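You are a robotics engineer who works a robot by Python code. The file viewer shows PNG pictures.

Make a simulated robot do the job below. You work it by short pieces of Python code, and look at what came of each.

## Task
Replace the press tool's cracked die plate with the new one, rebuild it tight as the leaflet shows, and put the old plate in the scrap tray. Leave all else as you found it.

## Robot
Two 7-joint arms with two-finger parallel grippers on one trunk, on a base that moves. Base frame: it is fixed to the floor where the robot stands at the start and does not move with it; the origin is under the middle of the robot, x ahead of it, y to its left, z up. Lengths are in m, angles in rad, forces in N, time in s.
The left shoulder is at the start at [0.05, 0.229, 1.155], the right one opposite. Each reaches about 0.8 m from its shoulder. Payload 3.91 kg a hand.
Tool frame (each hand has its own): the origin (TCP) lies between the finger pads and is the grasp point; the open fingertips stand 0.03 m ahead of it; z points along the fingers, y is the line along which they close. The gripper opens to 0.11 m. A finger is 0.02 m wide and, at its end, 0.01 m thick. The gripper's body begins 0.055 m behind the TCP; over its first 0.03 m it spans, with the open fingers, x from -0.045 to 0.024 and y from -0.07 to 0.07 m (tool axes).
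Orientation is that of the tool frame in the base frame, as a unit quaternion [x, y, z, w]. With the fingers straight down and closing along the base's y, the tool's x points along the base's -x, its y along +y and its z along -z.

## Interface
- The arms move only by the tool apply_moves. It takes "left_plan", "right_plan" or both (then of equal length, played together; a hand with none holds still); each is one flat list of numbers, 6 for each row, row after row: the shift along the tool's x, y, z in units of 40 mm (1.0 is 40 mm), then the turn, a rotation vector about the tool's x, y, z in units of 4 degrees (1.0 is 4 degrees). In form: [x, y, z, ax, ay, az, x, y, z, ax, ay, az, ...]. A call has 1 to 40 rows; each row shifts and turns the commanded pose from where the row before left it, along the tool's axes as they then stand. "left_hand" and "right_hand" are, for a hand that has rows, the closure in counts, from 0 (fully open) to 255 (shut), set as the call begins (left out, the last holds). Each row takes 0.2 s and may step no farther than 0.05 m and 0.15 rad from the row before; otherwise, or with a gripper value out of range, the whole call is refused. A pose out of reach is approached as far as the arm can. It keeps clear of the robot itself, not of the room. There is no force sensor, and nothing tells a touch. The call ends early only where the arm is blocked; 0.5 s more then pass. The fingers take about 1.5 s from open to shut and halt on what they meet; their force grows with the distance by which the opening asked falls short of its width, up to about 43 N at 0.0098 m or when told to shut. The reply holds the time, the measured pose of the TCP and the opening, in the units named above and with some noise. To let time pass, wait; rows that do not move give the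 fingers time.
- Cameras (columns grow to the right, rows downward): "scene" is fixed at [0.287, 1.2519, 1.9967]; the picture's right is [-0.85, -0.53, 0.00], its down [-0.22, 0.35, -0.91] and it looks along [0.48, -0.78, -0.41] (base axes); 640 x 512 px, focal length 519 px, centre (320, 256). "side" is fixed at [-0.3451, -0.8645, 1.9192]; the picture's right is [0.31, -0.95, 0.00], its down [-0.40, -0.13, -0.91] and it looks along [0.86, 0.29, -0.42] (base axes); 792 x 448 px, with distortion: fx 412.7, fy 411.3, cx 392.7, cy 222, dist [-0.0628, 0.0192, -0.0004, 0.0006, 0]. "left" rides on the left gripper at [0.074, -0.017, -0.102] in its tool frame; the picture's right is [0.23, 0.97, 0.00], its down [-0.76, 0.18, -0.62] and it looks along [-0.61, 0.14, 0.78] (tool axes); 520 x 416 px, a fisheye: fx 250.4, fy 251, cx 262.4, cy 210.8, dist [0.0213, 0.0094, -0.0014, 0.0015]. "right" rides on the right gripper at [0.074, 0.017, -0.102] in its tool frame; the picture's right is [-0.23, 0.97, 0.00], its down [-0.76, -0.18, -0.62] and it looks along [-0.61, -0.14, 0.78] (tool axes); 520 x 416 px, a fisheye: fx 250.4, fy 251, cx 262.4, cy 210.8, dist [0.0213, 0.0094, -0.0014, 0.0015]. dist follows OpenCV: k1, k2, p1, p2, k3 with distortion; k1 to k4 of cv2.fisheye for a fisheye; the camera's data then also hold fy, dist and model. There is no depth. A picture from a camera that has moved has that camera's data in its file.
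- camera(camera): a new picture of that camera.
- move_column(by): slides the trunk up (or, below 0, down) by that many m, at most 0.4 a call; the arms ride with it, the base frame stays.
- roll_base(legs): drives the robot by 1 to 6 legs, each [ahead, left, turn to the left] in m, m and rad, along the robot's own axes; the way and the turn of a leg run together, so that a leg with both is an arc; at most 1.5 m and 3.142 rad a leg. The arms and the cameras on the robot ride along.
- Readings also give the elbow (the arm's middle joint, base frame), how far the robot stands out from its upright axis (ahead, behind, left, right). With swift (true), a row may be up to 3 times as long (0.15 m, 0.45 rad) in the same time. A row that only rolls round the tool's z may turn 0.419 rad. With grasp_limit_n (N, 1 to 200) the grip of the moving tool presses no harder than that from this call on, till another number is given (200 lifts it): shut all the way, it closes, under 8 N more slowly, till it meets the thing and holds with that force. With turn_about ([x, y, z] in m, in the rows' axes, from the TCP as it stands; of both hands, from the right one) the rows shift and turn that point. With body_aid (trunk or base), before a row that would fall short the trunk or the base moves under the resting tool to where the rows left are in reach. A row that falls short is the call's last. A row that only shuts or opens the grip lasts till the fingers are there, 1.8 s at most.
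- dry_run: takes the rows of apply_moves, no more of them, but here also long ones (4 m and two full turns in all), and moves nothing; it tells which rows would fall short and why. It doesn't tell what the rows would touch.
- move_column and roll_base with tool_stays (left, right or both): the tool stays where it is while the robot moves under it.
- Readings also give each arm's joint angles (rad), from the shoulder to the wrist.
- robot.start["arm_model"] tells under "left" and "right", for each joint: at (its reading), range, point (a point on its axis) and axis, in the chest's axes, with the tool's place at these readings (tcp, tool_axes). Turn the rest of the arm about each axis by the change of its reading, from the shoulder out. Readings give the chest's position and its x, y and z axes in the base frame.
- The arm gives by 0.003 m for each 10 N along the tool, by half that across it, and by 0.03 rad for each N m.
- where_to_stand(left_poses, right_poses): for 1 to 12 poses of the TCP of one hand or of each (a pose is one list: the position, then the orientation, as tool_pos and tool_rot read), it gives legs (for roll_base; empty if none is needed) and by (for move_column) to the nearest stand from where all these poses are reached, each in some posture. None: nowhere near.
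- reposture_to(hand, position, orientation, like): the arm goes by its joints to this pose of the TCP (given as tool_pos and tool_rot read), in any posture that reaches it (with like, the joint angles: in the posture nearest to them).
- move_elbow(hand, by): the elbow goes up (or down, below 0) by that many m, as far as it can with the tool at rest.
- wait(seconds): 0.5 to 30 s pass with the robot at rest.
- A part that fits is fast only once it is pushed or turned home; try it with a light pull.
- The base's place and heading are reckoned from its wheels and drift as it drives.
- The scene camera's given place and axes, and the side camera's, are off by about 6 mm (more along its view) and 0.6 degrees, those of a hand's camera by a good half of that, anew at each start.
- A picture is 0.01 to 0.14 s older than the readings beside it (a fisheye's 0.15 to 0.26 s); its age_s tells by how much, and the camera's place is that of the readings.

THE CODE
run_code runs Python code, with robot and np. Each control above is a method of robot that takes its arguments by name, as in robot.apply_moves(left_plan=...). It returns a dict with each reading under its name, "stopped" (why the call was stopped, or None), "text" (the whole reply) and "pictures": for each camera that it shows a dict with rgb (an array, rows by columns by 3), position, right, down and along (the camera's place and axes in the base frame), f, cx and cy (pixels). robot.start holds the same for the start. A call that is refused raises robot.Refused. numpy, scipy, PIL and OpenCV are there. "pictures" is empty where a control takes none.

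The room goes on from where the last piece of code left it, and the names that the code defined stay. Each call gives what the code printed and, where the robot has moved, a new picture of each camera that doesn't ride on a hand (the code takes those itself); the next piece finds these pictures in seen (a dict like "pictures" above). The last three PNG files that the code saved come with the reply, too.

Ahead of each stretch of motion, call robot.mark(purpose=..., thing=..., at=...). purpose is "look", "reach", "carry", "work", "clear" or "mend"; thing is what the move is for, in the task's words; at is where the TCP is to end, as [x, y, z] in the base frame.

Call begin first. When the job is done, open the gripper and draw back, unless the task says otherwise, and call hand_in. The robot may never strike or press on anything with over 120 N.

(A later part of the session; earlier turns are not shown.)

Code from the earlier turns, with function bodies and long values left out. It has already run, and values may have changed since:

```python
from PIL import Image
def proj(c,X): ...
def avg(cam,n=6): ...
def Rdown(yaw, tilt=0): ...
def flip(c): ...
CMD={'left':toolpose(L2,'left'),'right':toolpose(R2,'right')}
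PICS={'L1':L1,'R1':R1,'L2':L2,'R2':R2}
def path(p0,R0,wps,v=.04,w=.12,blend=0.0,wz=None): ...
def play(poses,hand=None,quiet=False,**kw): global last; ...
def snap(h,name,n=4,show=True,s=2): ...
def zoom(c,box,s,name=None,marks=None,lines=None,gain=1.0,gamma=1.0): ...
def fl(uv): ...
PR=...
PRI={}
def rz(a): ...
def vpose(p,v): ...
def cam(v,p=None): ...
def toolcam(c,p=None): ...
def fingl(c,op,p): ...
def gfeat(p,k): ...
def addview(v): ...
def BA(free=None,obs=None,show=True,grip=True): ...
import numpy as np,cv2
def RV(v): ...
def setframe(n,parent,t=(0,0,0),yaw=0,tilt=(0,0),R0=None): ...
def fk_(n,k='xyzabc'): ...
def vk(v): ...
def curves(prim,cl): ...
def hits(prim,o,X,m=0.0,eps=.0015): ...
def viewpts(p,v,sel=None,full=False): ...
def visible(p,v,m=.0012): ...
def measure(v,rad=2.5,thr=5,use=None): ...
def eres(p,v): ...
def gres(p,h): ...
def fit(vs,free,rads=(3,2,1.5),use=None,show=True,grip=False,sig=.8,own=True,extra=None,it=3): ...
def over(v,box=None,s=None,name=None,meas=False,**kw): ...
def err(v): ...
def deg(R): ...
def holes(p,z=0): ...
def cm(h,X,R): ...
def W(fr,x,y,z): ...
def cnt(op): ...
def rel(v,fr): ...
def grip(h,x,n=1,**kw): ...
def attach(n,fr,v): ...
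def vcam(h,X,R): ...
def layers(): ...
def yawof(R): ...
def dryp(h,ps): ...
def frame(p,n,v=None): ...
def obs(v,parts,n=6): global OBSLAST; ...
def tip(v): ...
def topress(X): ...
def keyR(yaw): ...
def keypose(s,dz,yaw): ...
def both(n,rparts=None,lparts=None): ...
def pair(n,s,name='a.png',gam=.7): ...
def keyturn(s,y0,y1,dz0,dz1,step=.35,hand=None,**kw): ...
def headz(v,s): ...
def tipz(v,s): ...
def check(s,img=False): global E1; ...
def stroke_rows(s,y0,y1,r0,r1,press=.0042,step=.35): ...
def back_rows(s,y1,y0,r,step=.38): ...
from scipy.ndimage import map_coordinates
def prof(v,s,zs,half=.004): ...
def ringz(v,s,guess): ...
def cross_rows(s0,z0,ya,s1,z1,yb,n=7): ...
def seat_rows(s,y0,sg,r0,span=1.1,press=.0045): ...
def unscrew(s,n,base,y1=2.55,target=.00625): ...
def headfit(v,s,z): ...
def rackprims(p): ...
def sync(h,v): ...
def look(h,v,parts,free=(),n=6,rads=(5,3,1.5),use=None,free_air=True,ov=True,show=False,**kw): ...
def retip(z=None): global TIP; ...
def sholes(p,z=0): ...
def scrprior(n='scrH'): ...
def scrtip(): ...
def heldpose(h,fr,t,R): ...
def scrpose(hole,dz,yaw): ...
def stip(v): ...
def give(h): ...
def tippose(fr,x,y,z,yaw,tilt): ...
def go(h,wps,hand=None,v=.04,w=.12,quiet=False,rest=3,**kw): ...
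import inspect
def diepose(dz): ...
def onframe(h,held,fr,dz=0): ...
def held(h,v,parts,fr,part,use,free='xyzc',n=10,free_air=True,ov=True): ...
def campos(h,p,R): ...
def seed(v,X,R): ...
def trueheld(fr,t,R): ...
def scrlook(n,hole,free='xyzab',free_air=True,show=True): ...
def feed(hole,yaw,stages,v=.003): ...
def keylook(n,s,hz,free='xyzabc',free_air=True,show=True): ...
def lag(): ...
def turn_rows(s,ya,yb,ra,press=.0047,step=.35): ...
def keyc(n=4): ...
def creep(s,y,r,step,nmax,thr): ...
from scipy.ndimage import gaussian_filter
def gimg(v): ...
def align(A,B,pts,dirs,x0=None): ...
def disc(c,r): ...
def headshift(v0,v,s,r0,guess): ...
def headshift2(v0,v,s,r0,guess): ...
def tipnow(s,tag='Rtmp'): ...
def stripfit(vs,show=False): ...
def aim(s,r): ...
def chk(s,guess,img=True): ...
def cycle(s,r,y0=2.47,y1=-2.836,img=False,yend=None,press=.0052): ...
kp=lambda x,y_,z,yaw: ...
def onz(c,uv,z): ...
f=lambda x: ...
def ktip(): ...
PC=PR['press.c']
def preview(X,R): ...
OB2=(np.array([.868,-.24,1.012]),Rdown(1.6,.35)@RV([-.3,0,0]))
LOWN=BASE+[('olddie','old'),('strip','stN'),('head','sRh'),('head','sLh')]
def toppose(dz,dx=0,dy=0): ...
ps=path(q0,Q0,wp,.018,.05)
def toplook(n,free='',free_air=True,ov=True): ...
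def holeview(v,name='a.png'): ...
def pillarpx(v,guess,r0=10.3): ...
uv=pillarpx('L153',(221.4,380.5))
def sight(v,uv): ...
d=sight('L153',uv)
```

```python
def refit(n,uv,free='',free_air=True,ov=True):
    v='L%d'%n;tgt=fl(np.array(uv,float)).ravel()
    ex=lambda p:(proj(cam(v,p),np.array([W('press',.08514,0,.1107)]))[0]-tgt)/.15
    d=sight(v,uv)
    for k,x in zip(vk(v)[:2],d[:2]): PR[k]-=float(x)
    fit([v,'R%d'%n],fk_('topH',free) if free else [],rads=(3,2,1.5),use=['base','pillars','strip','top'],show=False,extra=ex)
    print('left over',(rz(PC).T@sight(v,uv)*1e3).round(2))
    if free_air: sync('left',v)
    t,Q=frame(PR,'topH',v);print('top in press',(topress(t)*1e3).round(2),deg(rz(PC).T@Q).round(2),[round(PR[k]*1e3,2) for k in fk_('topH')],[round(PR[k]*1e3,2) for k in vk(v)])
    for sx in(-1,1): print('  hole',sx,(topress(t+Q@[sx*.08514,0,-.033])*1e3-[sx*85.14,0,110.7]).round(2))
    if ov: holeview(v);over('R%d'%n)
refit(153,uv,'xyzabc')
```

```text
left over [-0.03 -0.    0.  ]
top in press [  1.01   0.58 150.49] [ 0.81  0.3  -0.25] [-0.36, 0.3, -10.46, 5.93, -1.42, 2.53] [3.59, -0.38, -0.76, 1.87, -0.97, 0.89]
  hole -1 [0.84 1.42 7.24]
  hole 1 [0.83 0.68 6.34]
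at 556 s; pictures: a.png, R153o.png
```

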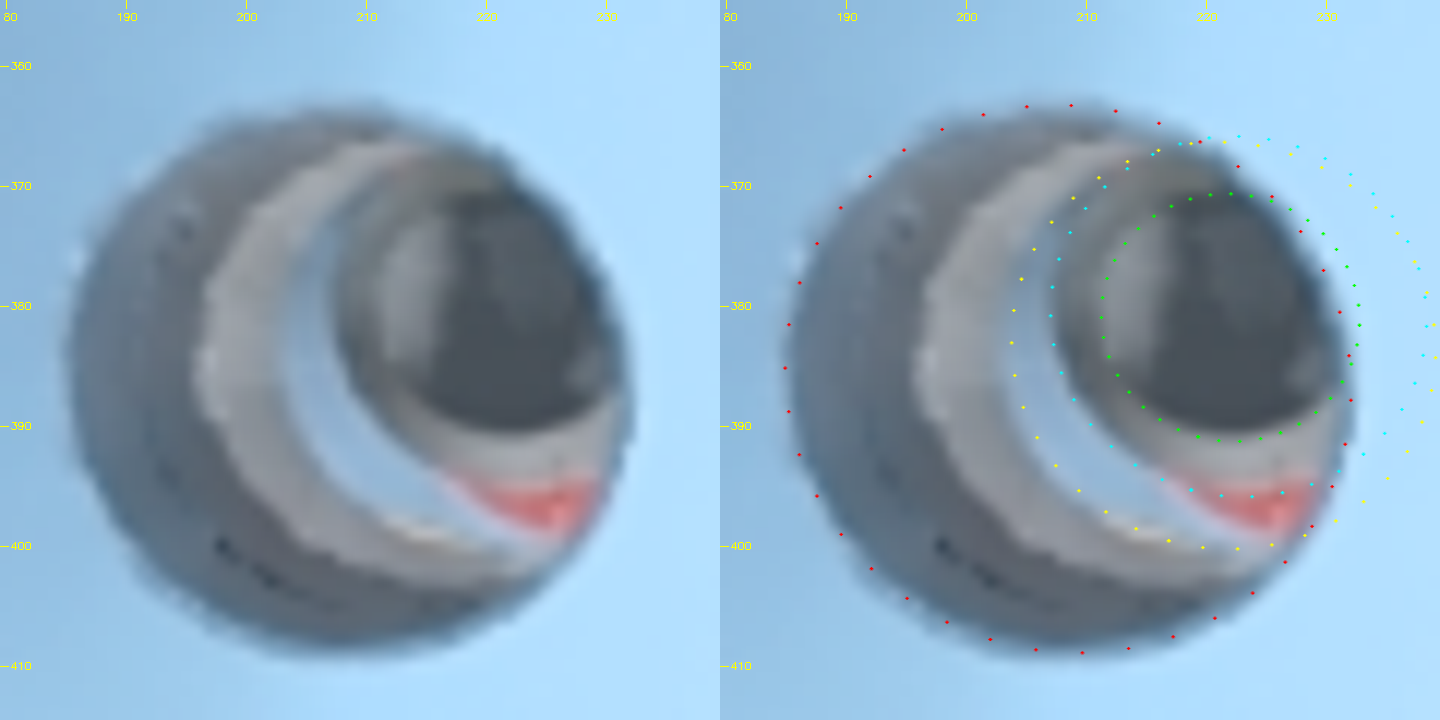

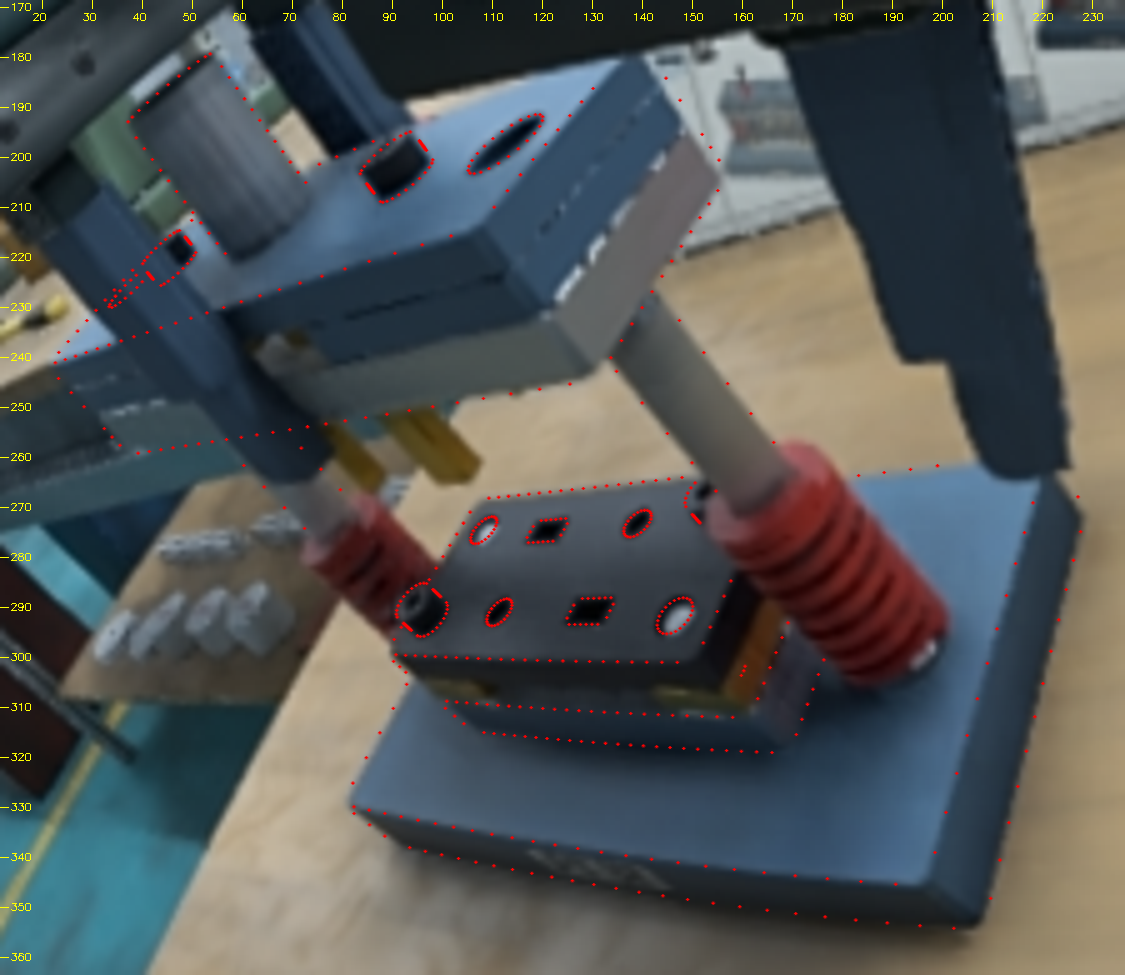

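```python
go('left',[(*toppose(.051),.003),(*toppose(.040),.002)],w=.008,rest=3)
print('give',give('left'))
toplook(154,free_air=False,ov=False)
holeview('L154')
```

```text
left t 558.8 pos [ 0.6603 -0.1433  1.0001] err mm [ 0.5  1.6 -0.3] deg [-0.12  0.02 -0.02] open 0.056 q [ 1.33  0.58 -1.57  1.92 -1.8   1.51 -0.34] chest z 1.2761
give -0.0002612063075668747
R154 n 277 med 0.23 true [ 0.8693 -0.2385  1.0121] true-cmd [ 1.71 -0.72  0.39] [-0.04 -0.19  0.15] corr [ 1.9 -1.6 -0.5 -0.5 -2.8  4. ]
L154 n 15 med 0.21 true [ 0.6602 -0.1451  1.0006] true-cmd [ 0.35 -0.28  0.2 ] [-0.14 -0.04  0.  ] corr [-0.1 -0.7 -0.1 -1.4  0.2  0.6]
top in press [ -1.61   0.72 134.15] [-0.28  0.11  0.03] [-0.36, 0.3, -10.46, 5.93, -1.42, 2.53]
  hole -1 [-1.67  0.52 -9.39]
  hole 1 [-1.67  0.6  -9.72]
at 559 s; pictures: scene, side, a.png
```

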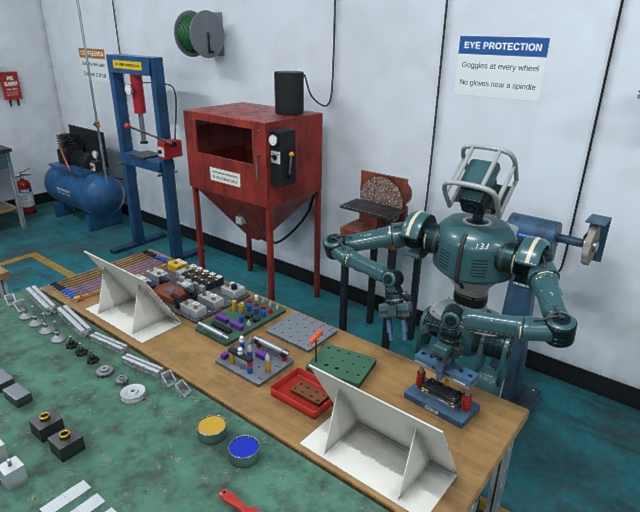

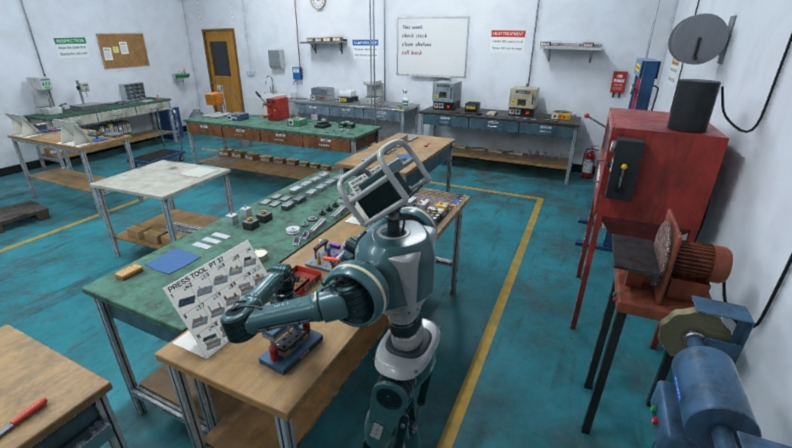

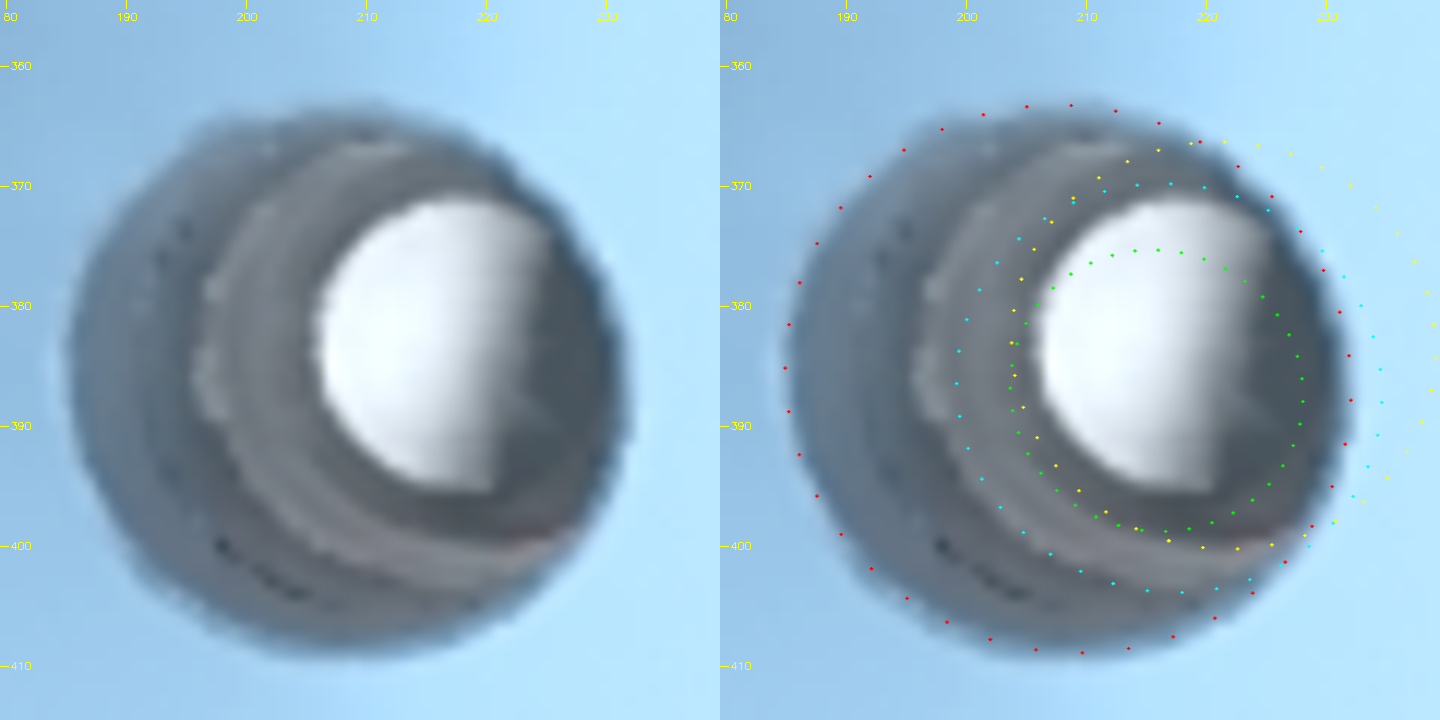

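```python
refit(154,(218.3,383.3),free_air=False,ov=False)
go('left',[toppose(.024,-.0001,.0001)],v=.004,w=.008,rest=0,quiet=True);g=give('left');print('give',g)
if g<.004:
    go('left',[toppose(.0095,-.0003,.0003)],v=.004,w=.008,rest=3);print('give',give('left'))
look('right','R155',LOWN,use=['base','pillars','strip'],n=12,ov=False,rads=(3,1.5))
c=cam('R155');t,Q=frame(PR,'stN')
zoom(PICS['R155'],(85,235,175,305),12,'a.png',gamma=.6,gain=1.5);snap('left','L155',6);
```

```text
left over [-0.02 -0.    0.  ]
top in press [  0.24   0.18 134.65] [-0.16  0.05 -0.  ] [-0.36, 0.3, -10.46, 5.93, -1.42, 2.53] [2.26, -1.1, -1.49, -0.56, 1.17, 1.97]
  hole -1 [ 0.21  0.09 -8.98]
  hole 1 [ 0.21  0.09 -9.12]
give 0.00013879369243308126
left t 562.0 pos [ 0.659  -0.1445  0.9704] err mm [-0.6  0.   0.5] deg [-0.03 -0.22  0.09] open 0.056 q [ 1.28  0.57 -1.61  1.88 -1.86  1.46 -0.35] chest z 1.2762
give 0.0005387936924331482
R155 n 234 med 0.27 true [ 0.8688 -0.2381  1.0108] true-cmd [ 1.2  -0.39 -0.95] [-0.07 -0.05  0.07] corr [ 1.3 -1.2 -1.6 -1.9 -0.9  2.7]
L155 cam-tool [ 0.6598 -0.1442  0.9693] vs cmd mm [ 0.2  0.3 -0.5] deg [-0.02 -0.09  0.19]
at 562 s; pictures: scene, side, a.png, L155.png
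```

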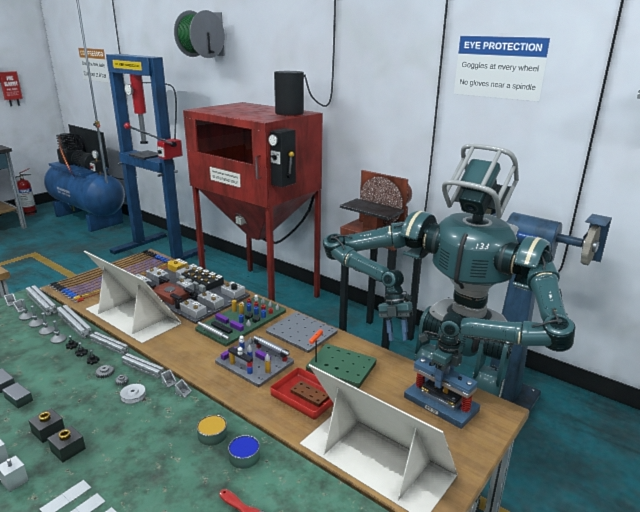

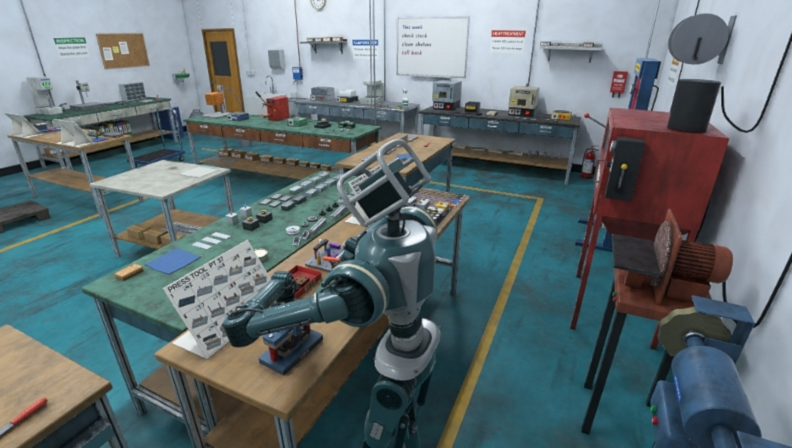

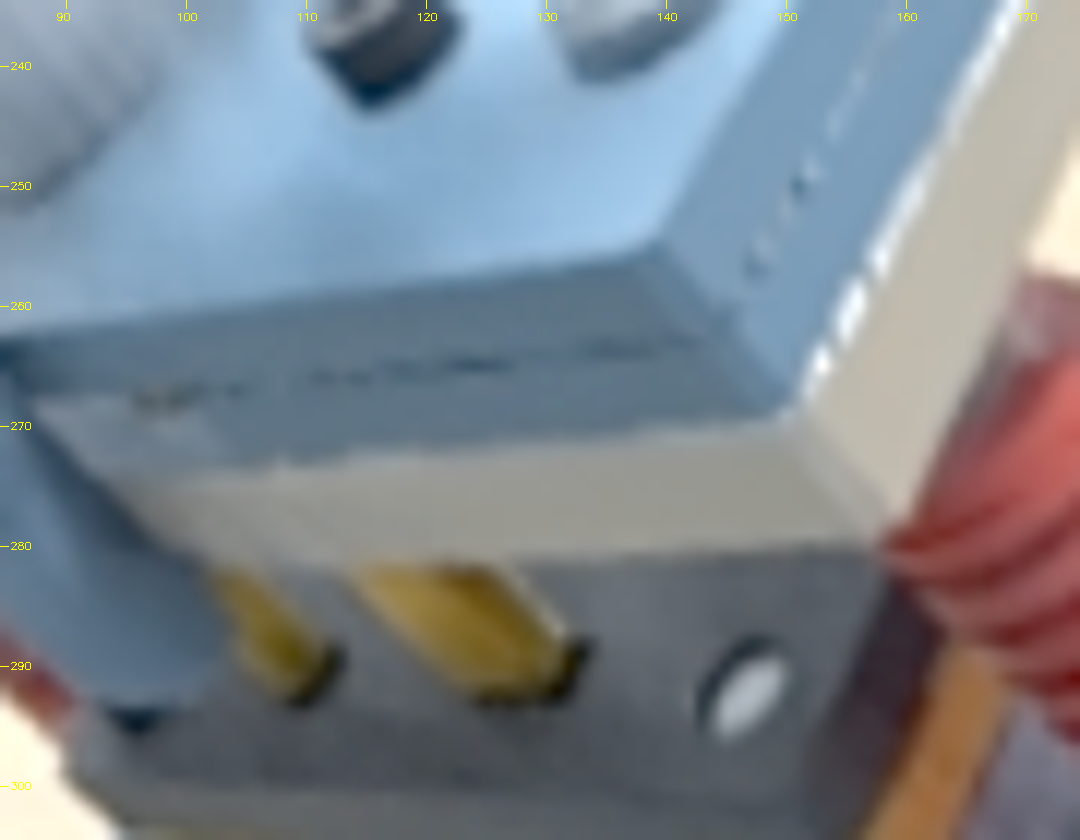

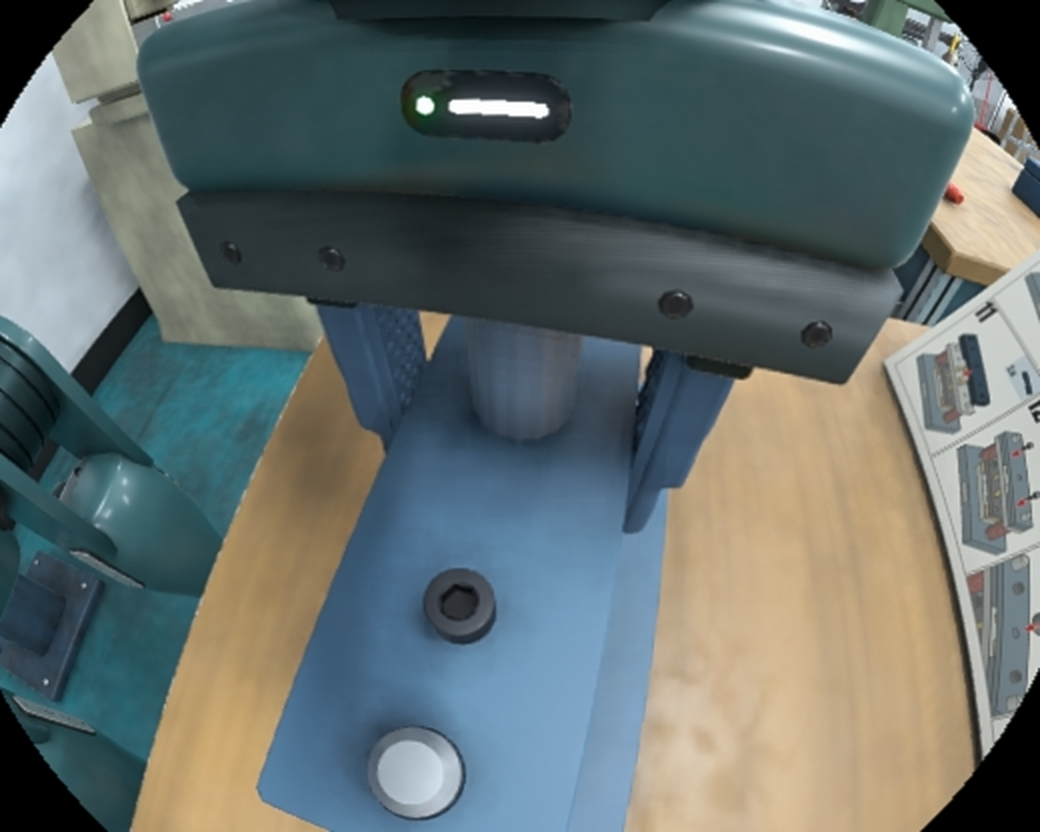

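```python
go('left',[toppose(.001,-.0003,.0003)],v=.0018,w=.008,rest=1,quiet=True);g=give('left');print('give',g)
if g<.003:
    go('left',[toppose(-.003,-.0002,.0002)],v=.0018,w=.008,rest=3);print('give',give('left'))
look('right','R156',LOWN,use=['base','pillars','strip'],n=12,ov=False,rads=(3,1.5))
PICS['R156']['parts']=LOWN+[('top','top')];over('R156')
T0=[PR[k] for k in fk_('top')];setframe('topN','press',(0,0,.0948));PICS['R156']['parts']=LOWN+[('top','topN')]
PRI.update({'topN.x':(0,.0004),'topN.y':(0,.0004),'topN.c':(0,.003),'topN.a':(0,.01),'topN.b':(0,.005)})
fit(['R156'],fk_('topN'),rads=(6,4,2,1.5),use=['top'],own=False,show=False);print([round(PR[k]*1e3,2) for k in fk_('topN')])
snap('left','L156',6,show=False)
Image.fromarray(np.hstack([zoom(PICS[v],(150,340,250,416),7) for v in('L8','L156')])).save('a.png')
```

```text
give 0.0010387936924330932
left t 565.0 pos [ 0.66   -0.145   0.9587] err mm [ 0.3 -0.4  1.3] deg [ 0.32 -0.14 -0.02] open 0.056 q [ 1.26  0.56 -1.62  1.87 -1.88  1.44 -0.35] chest z 1.2762
give 0.0013387936924330601
R156 n 201 med 0.40 true [ 0.8687 -0.2385  1.011 ] true-cmd [ 1.09 -0.78 -0.51] [-0.08 -0.05  0.11] corr [ 1.5 -1.3 -1.4 -2.8 -0.3  3.4]
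[-0.25, -0.28, 94.0, -0.22, 2.09, -0.06]
L156 cam-tool [ 0.6597 -0.1446  0.9605] vs cmd mm [0.  0.  3.2] deg [ 0.34 -0.1   0.19]
at 565 s; pictures: scene, side, R156o.png, a.png
```

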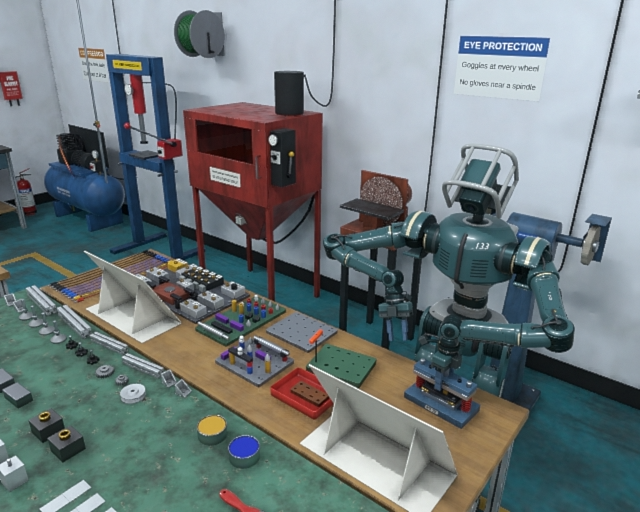

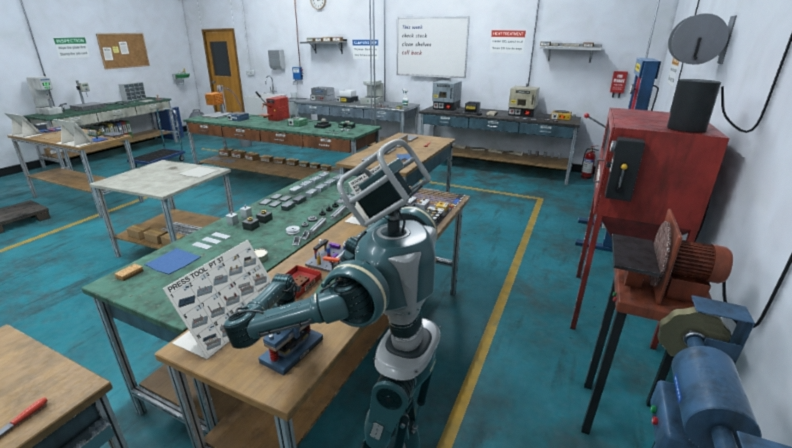

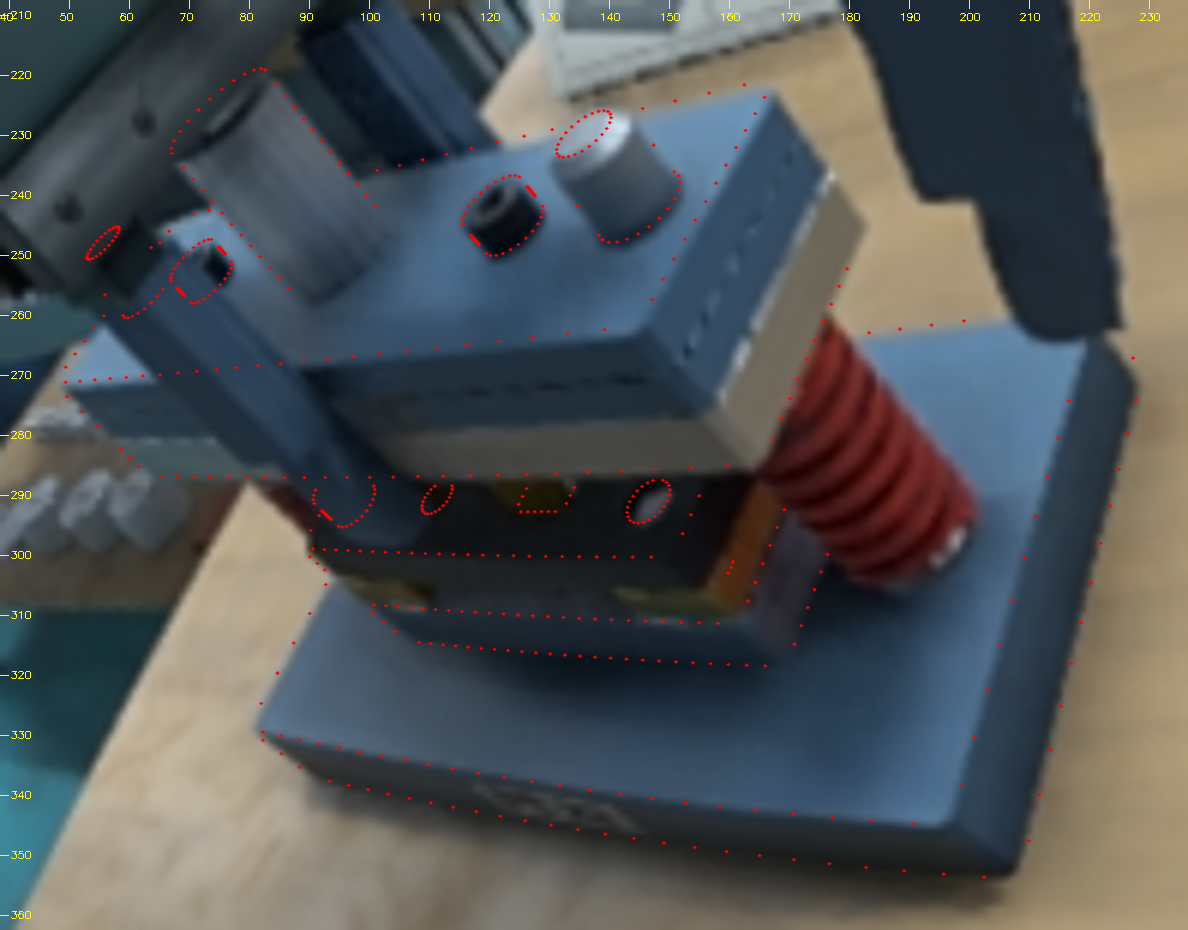

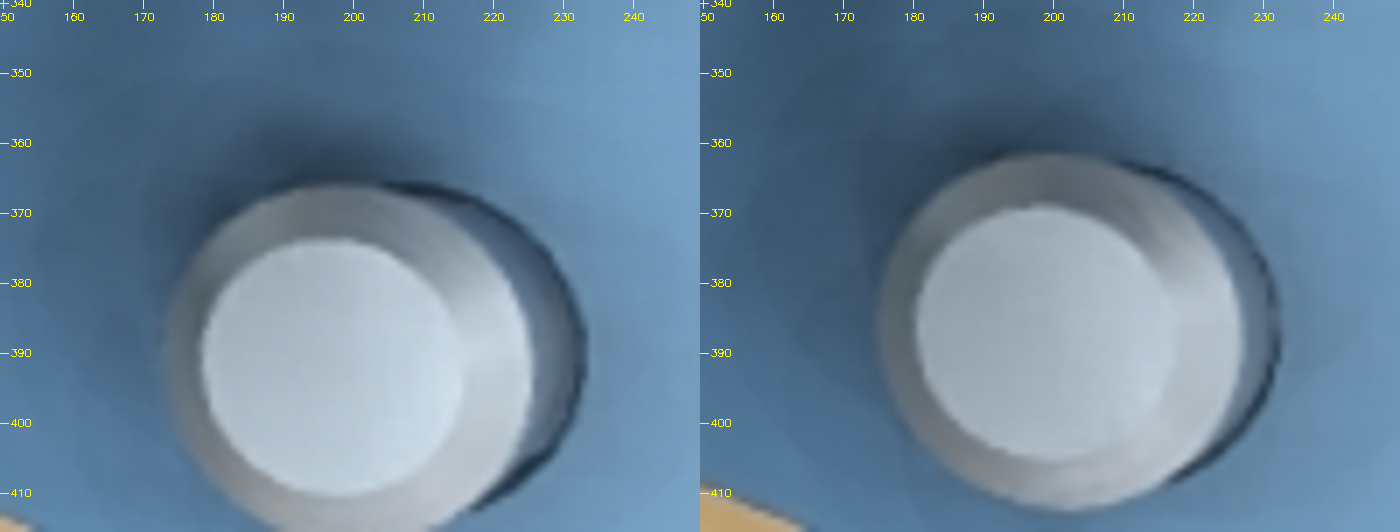

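```python
endL=(np.array([.50,-.24,1.10]),Rdown(2.6,0));endR=(np.array([.90,-.27,1.09]),OB2[1])
robot.mark(purpose='clear',thing='top plate with punches',at=[float(x) for x in endL[0]])
q0,Q0=CMD['left']
play({'left':[(q0,Q0),(q0+[0,0,.001],Q0),(q0+[0,0,.002],Q0),(q0+[0,0,.003],Q0)]},{'left':cnt(.085)})
q0,Q0=CMD['left']
go('left',[(q0+[0,0,.03],Q0,.012),(q0+[0,0,.085],Q0,.025)],rest=3)
c=look('left','L157',LOWN+[('top','topN')],use=['base','pillars'],n=10,ov=False,free_air=False)
look('right','R157',LOWN+[('top','topN')],use=['base','pillars'],n=12,ov=False,rads=(3,1.5))
fit(['L157','R157'],fk_('topN'),rads=(4,2,1.5),use=['base','pillars','top','strip'],show=False);print([round(PR[k]*1e3,2) for k in fk_('topN')])
over('L157');over('R157')
zoom(PICS['R157'],(70,255,190,330),9,'a.png',gamma=.55,gain=1.6);
```

```text
left t 567.3 pos [ 0.6595 -0.1461  0.9603] err mm [-0.2 -1.5 -0.1] deg [ 0.32 -0.14 -0.02] open 0.0846 q [ 1.26  0.56 -1.62  1.87 -1.88  1.44 -0.35] chest z 1.2765
left t 569.2 pos [ 0.6601 -0.145   1.0454] err mm [ 0.4 -0.4  0. ] deg [ 0.32 -0.14 -0.02] open 0.0846 q [ 1.42  0.58 -1.53  1.95 -1.7   1.57 -0.32] chest z 1.2754
L157 n 79 med 0.22 true [ 0.6597 -0.1466  1.0458] true-cmd [ 0.   -1.93  0.44] [ 0.35 -0.11  0.33] corr [ 0.7 -1.2  0.8  1.7 -1.6  1.9]
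R157 n 123 med 0.22 true [ 0.8688 -0.2399  1.0117] true-cmd [ 1.51 -1.69 -0.02] [ 0.04 -0.06 -0.02] corr [ 2.6 -0.1 -1.6 -0.7 -2.3  0.8]
[0.11, -0.27, 93.8, 1.64, -1.23, -2.5]
at 569 s; pictures: scene, side, L157o.png, R157o.png, a.png
```

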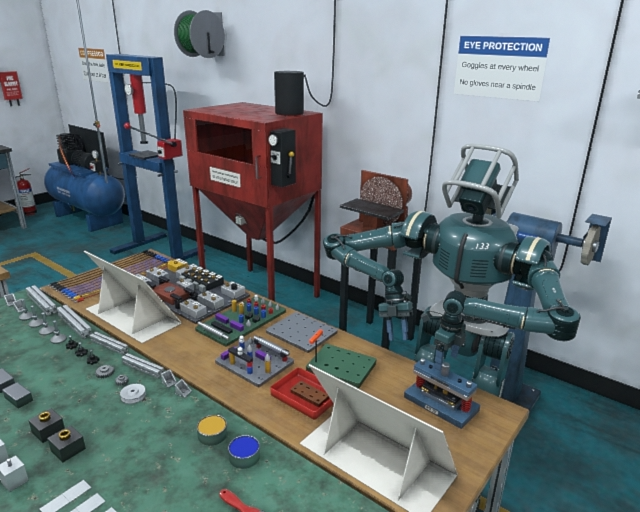

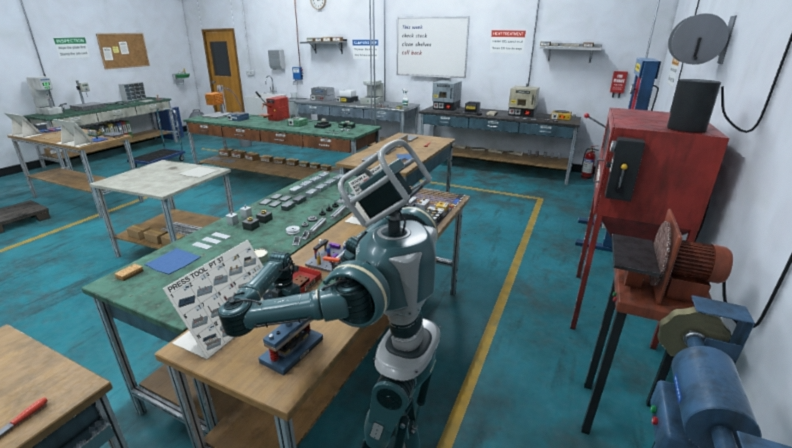

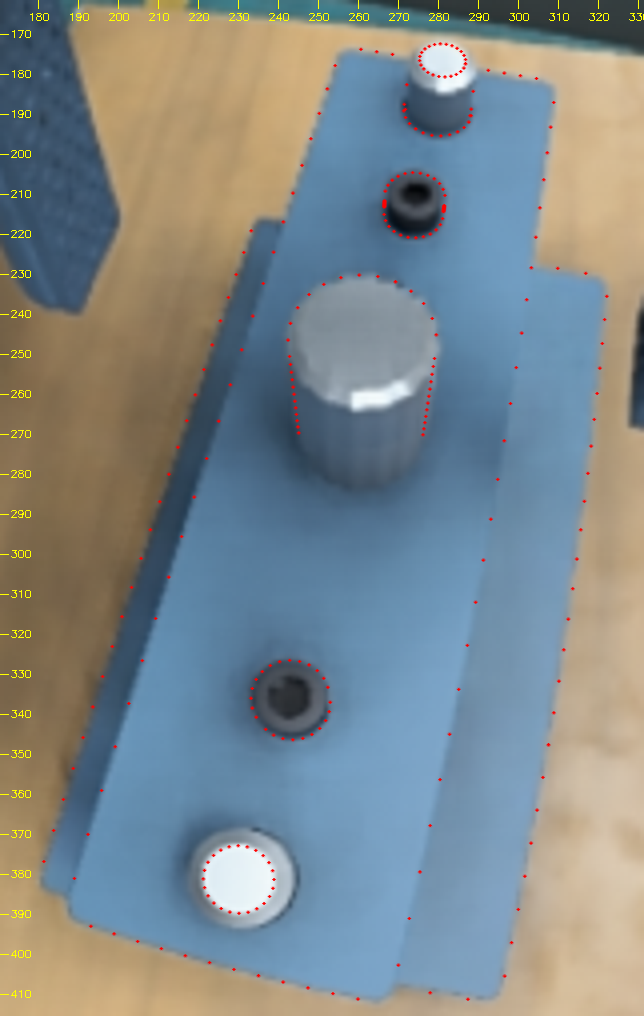

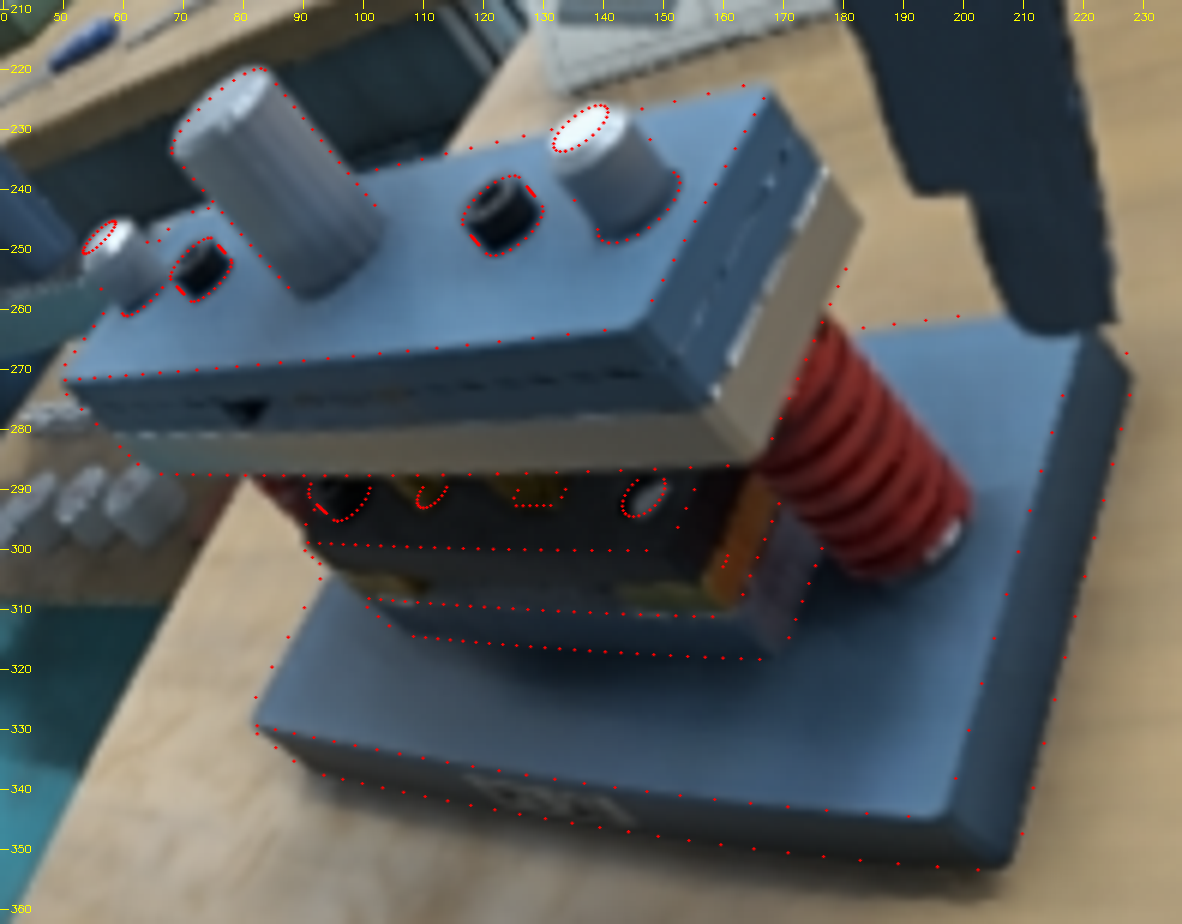

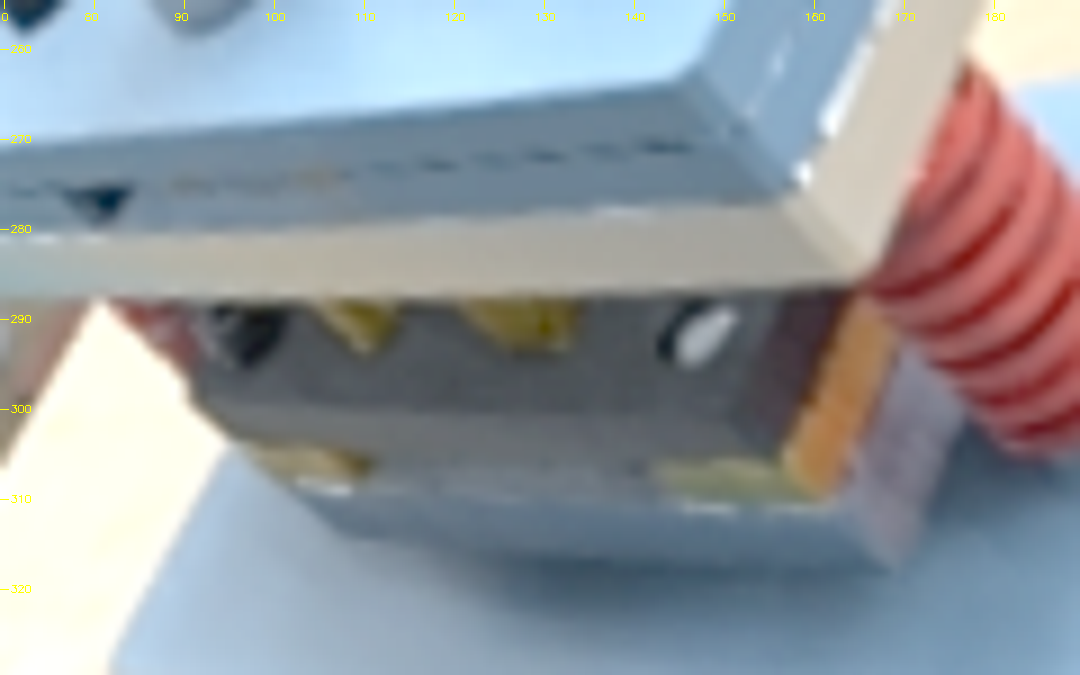

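```python
endL=(np.array([.54,-.20,1.11]),CMD['left'][1]);endR=(CMD['right'][0]+[.04,-.01,.06],CMD['right'][1])
robot.mark(purpose='clear',thing='press tool',at=[float(x) for x in endL[0]])
psL=path(*CMD['left'],[(CMD['left'][0]+[-.025,-.01,.035],None),endL],.03,.1);psR=path(*CMD['right'],[endR],.016,.1)
n=max(len(psL),len(psR))+3
play({'left':psL+[psL[-1]]*(n-len(psL)),'right':psR+[psR[-1]]*(n-len(psR))},{'left':0,'right':0})
sc=avg('scene',8);s0=robot.start['pictures']['scene']
box=(200,300,540,470)
Image.fromarray(np.vstack([zoom(s0,box,4,gamma=.85),zoom(sc,box,4,gamma=.85)])).save('a.png')
Image.fromarray(np.hstack([np.array(Image.fromarray(flip(avg(h,6))).resize((1040,832),Image.BICUBIC)) for h in('left','right')])).save('b.png')
```

```text
left t 570.7 pos [ 0.5727 -0.1849  1.0992] err mm [ 32.7  15.1 -10.8] deg [ 0.42 -0.27 -0.02] open 0.1099 q [ 1.48  0.91 -1.43  2.23 -1.56  1.65 -0.36] chest z 1.2753
right t 570.7 pos [ 0.8957 -0.2443  1.0529] err mm [-10.9   5.5 -19.4] deg [-0.36  0.43  0.01] open 0.1096 q [ 1.28  1.17 -1.52  2.51 -2.03  1.13 -1.94] chest z 1.2753
STOPPED None {'right hand out of reach, approached as far as the arm can': 'row 5 (row 5: joint 4 at its end (1 is at the shoulder); short by 0.015 m and 0.0 rad)'}
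at 571 s; pictures: scene, side, a.png
```

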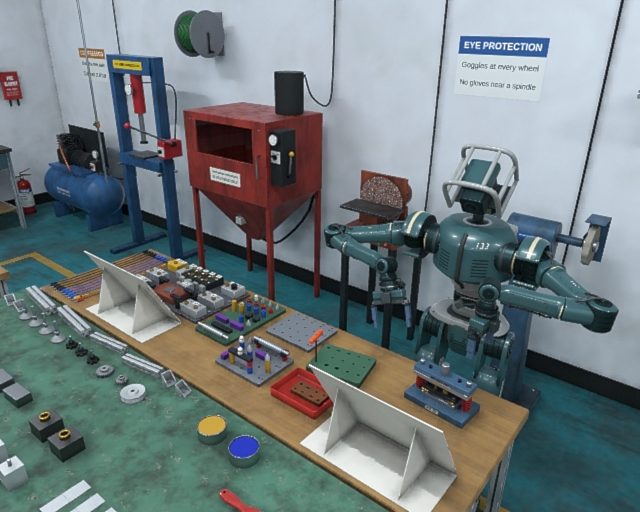

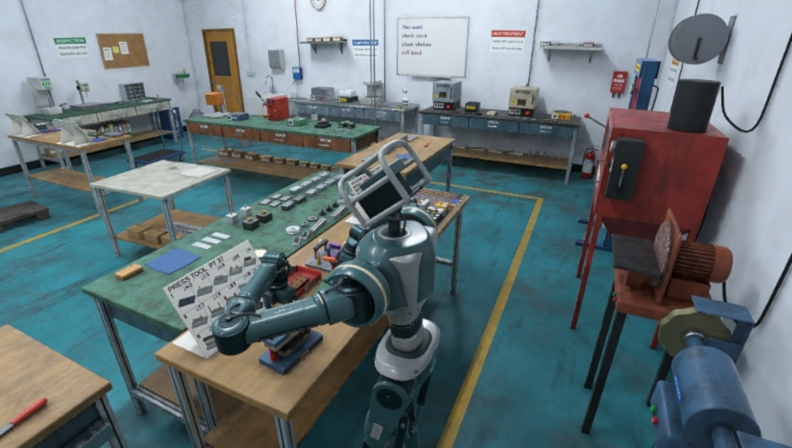

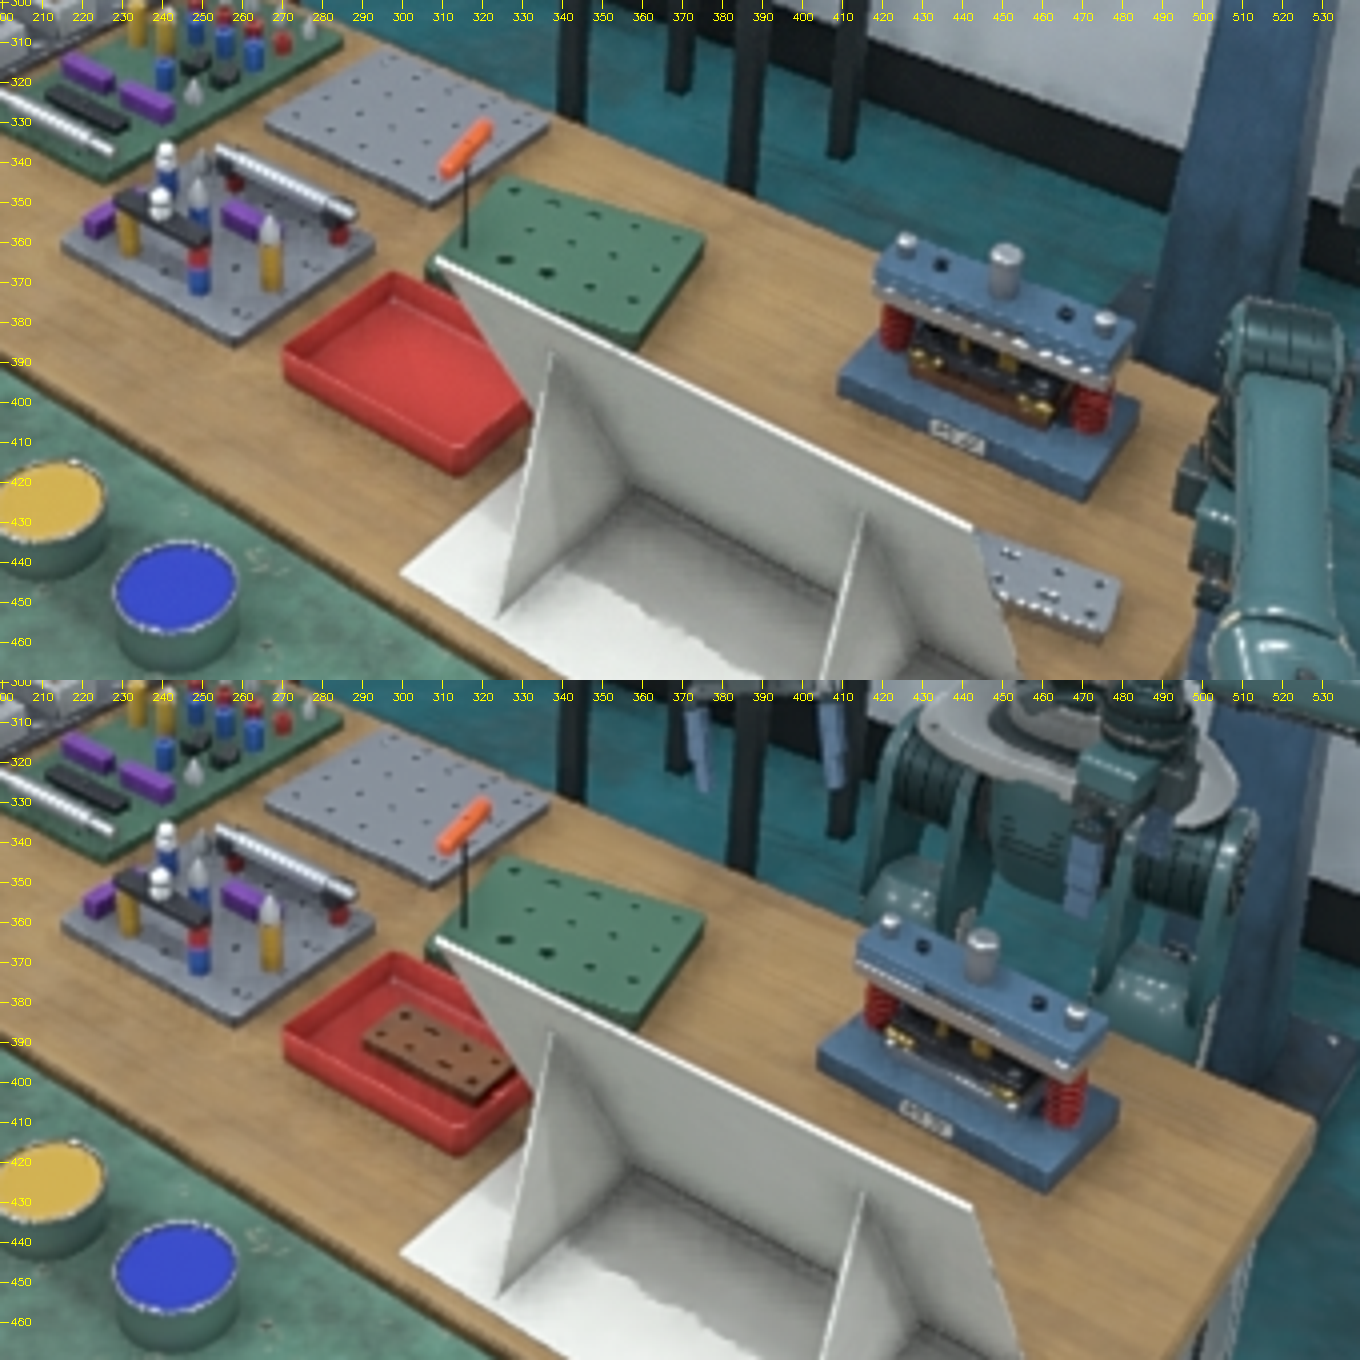

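Request:
hand_in()

```text
Handed in.
```

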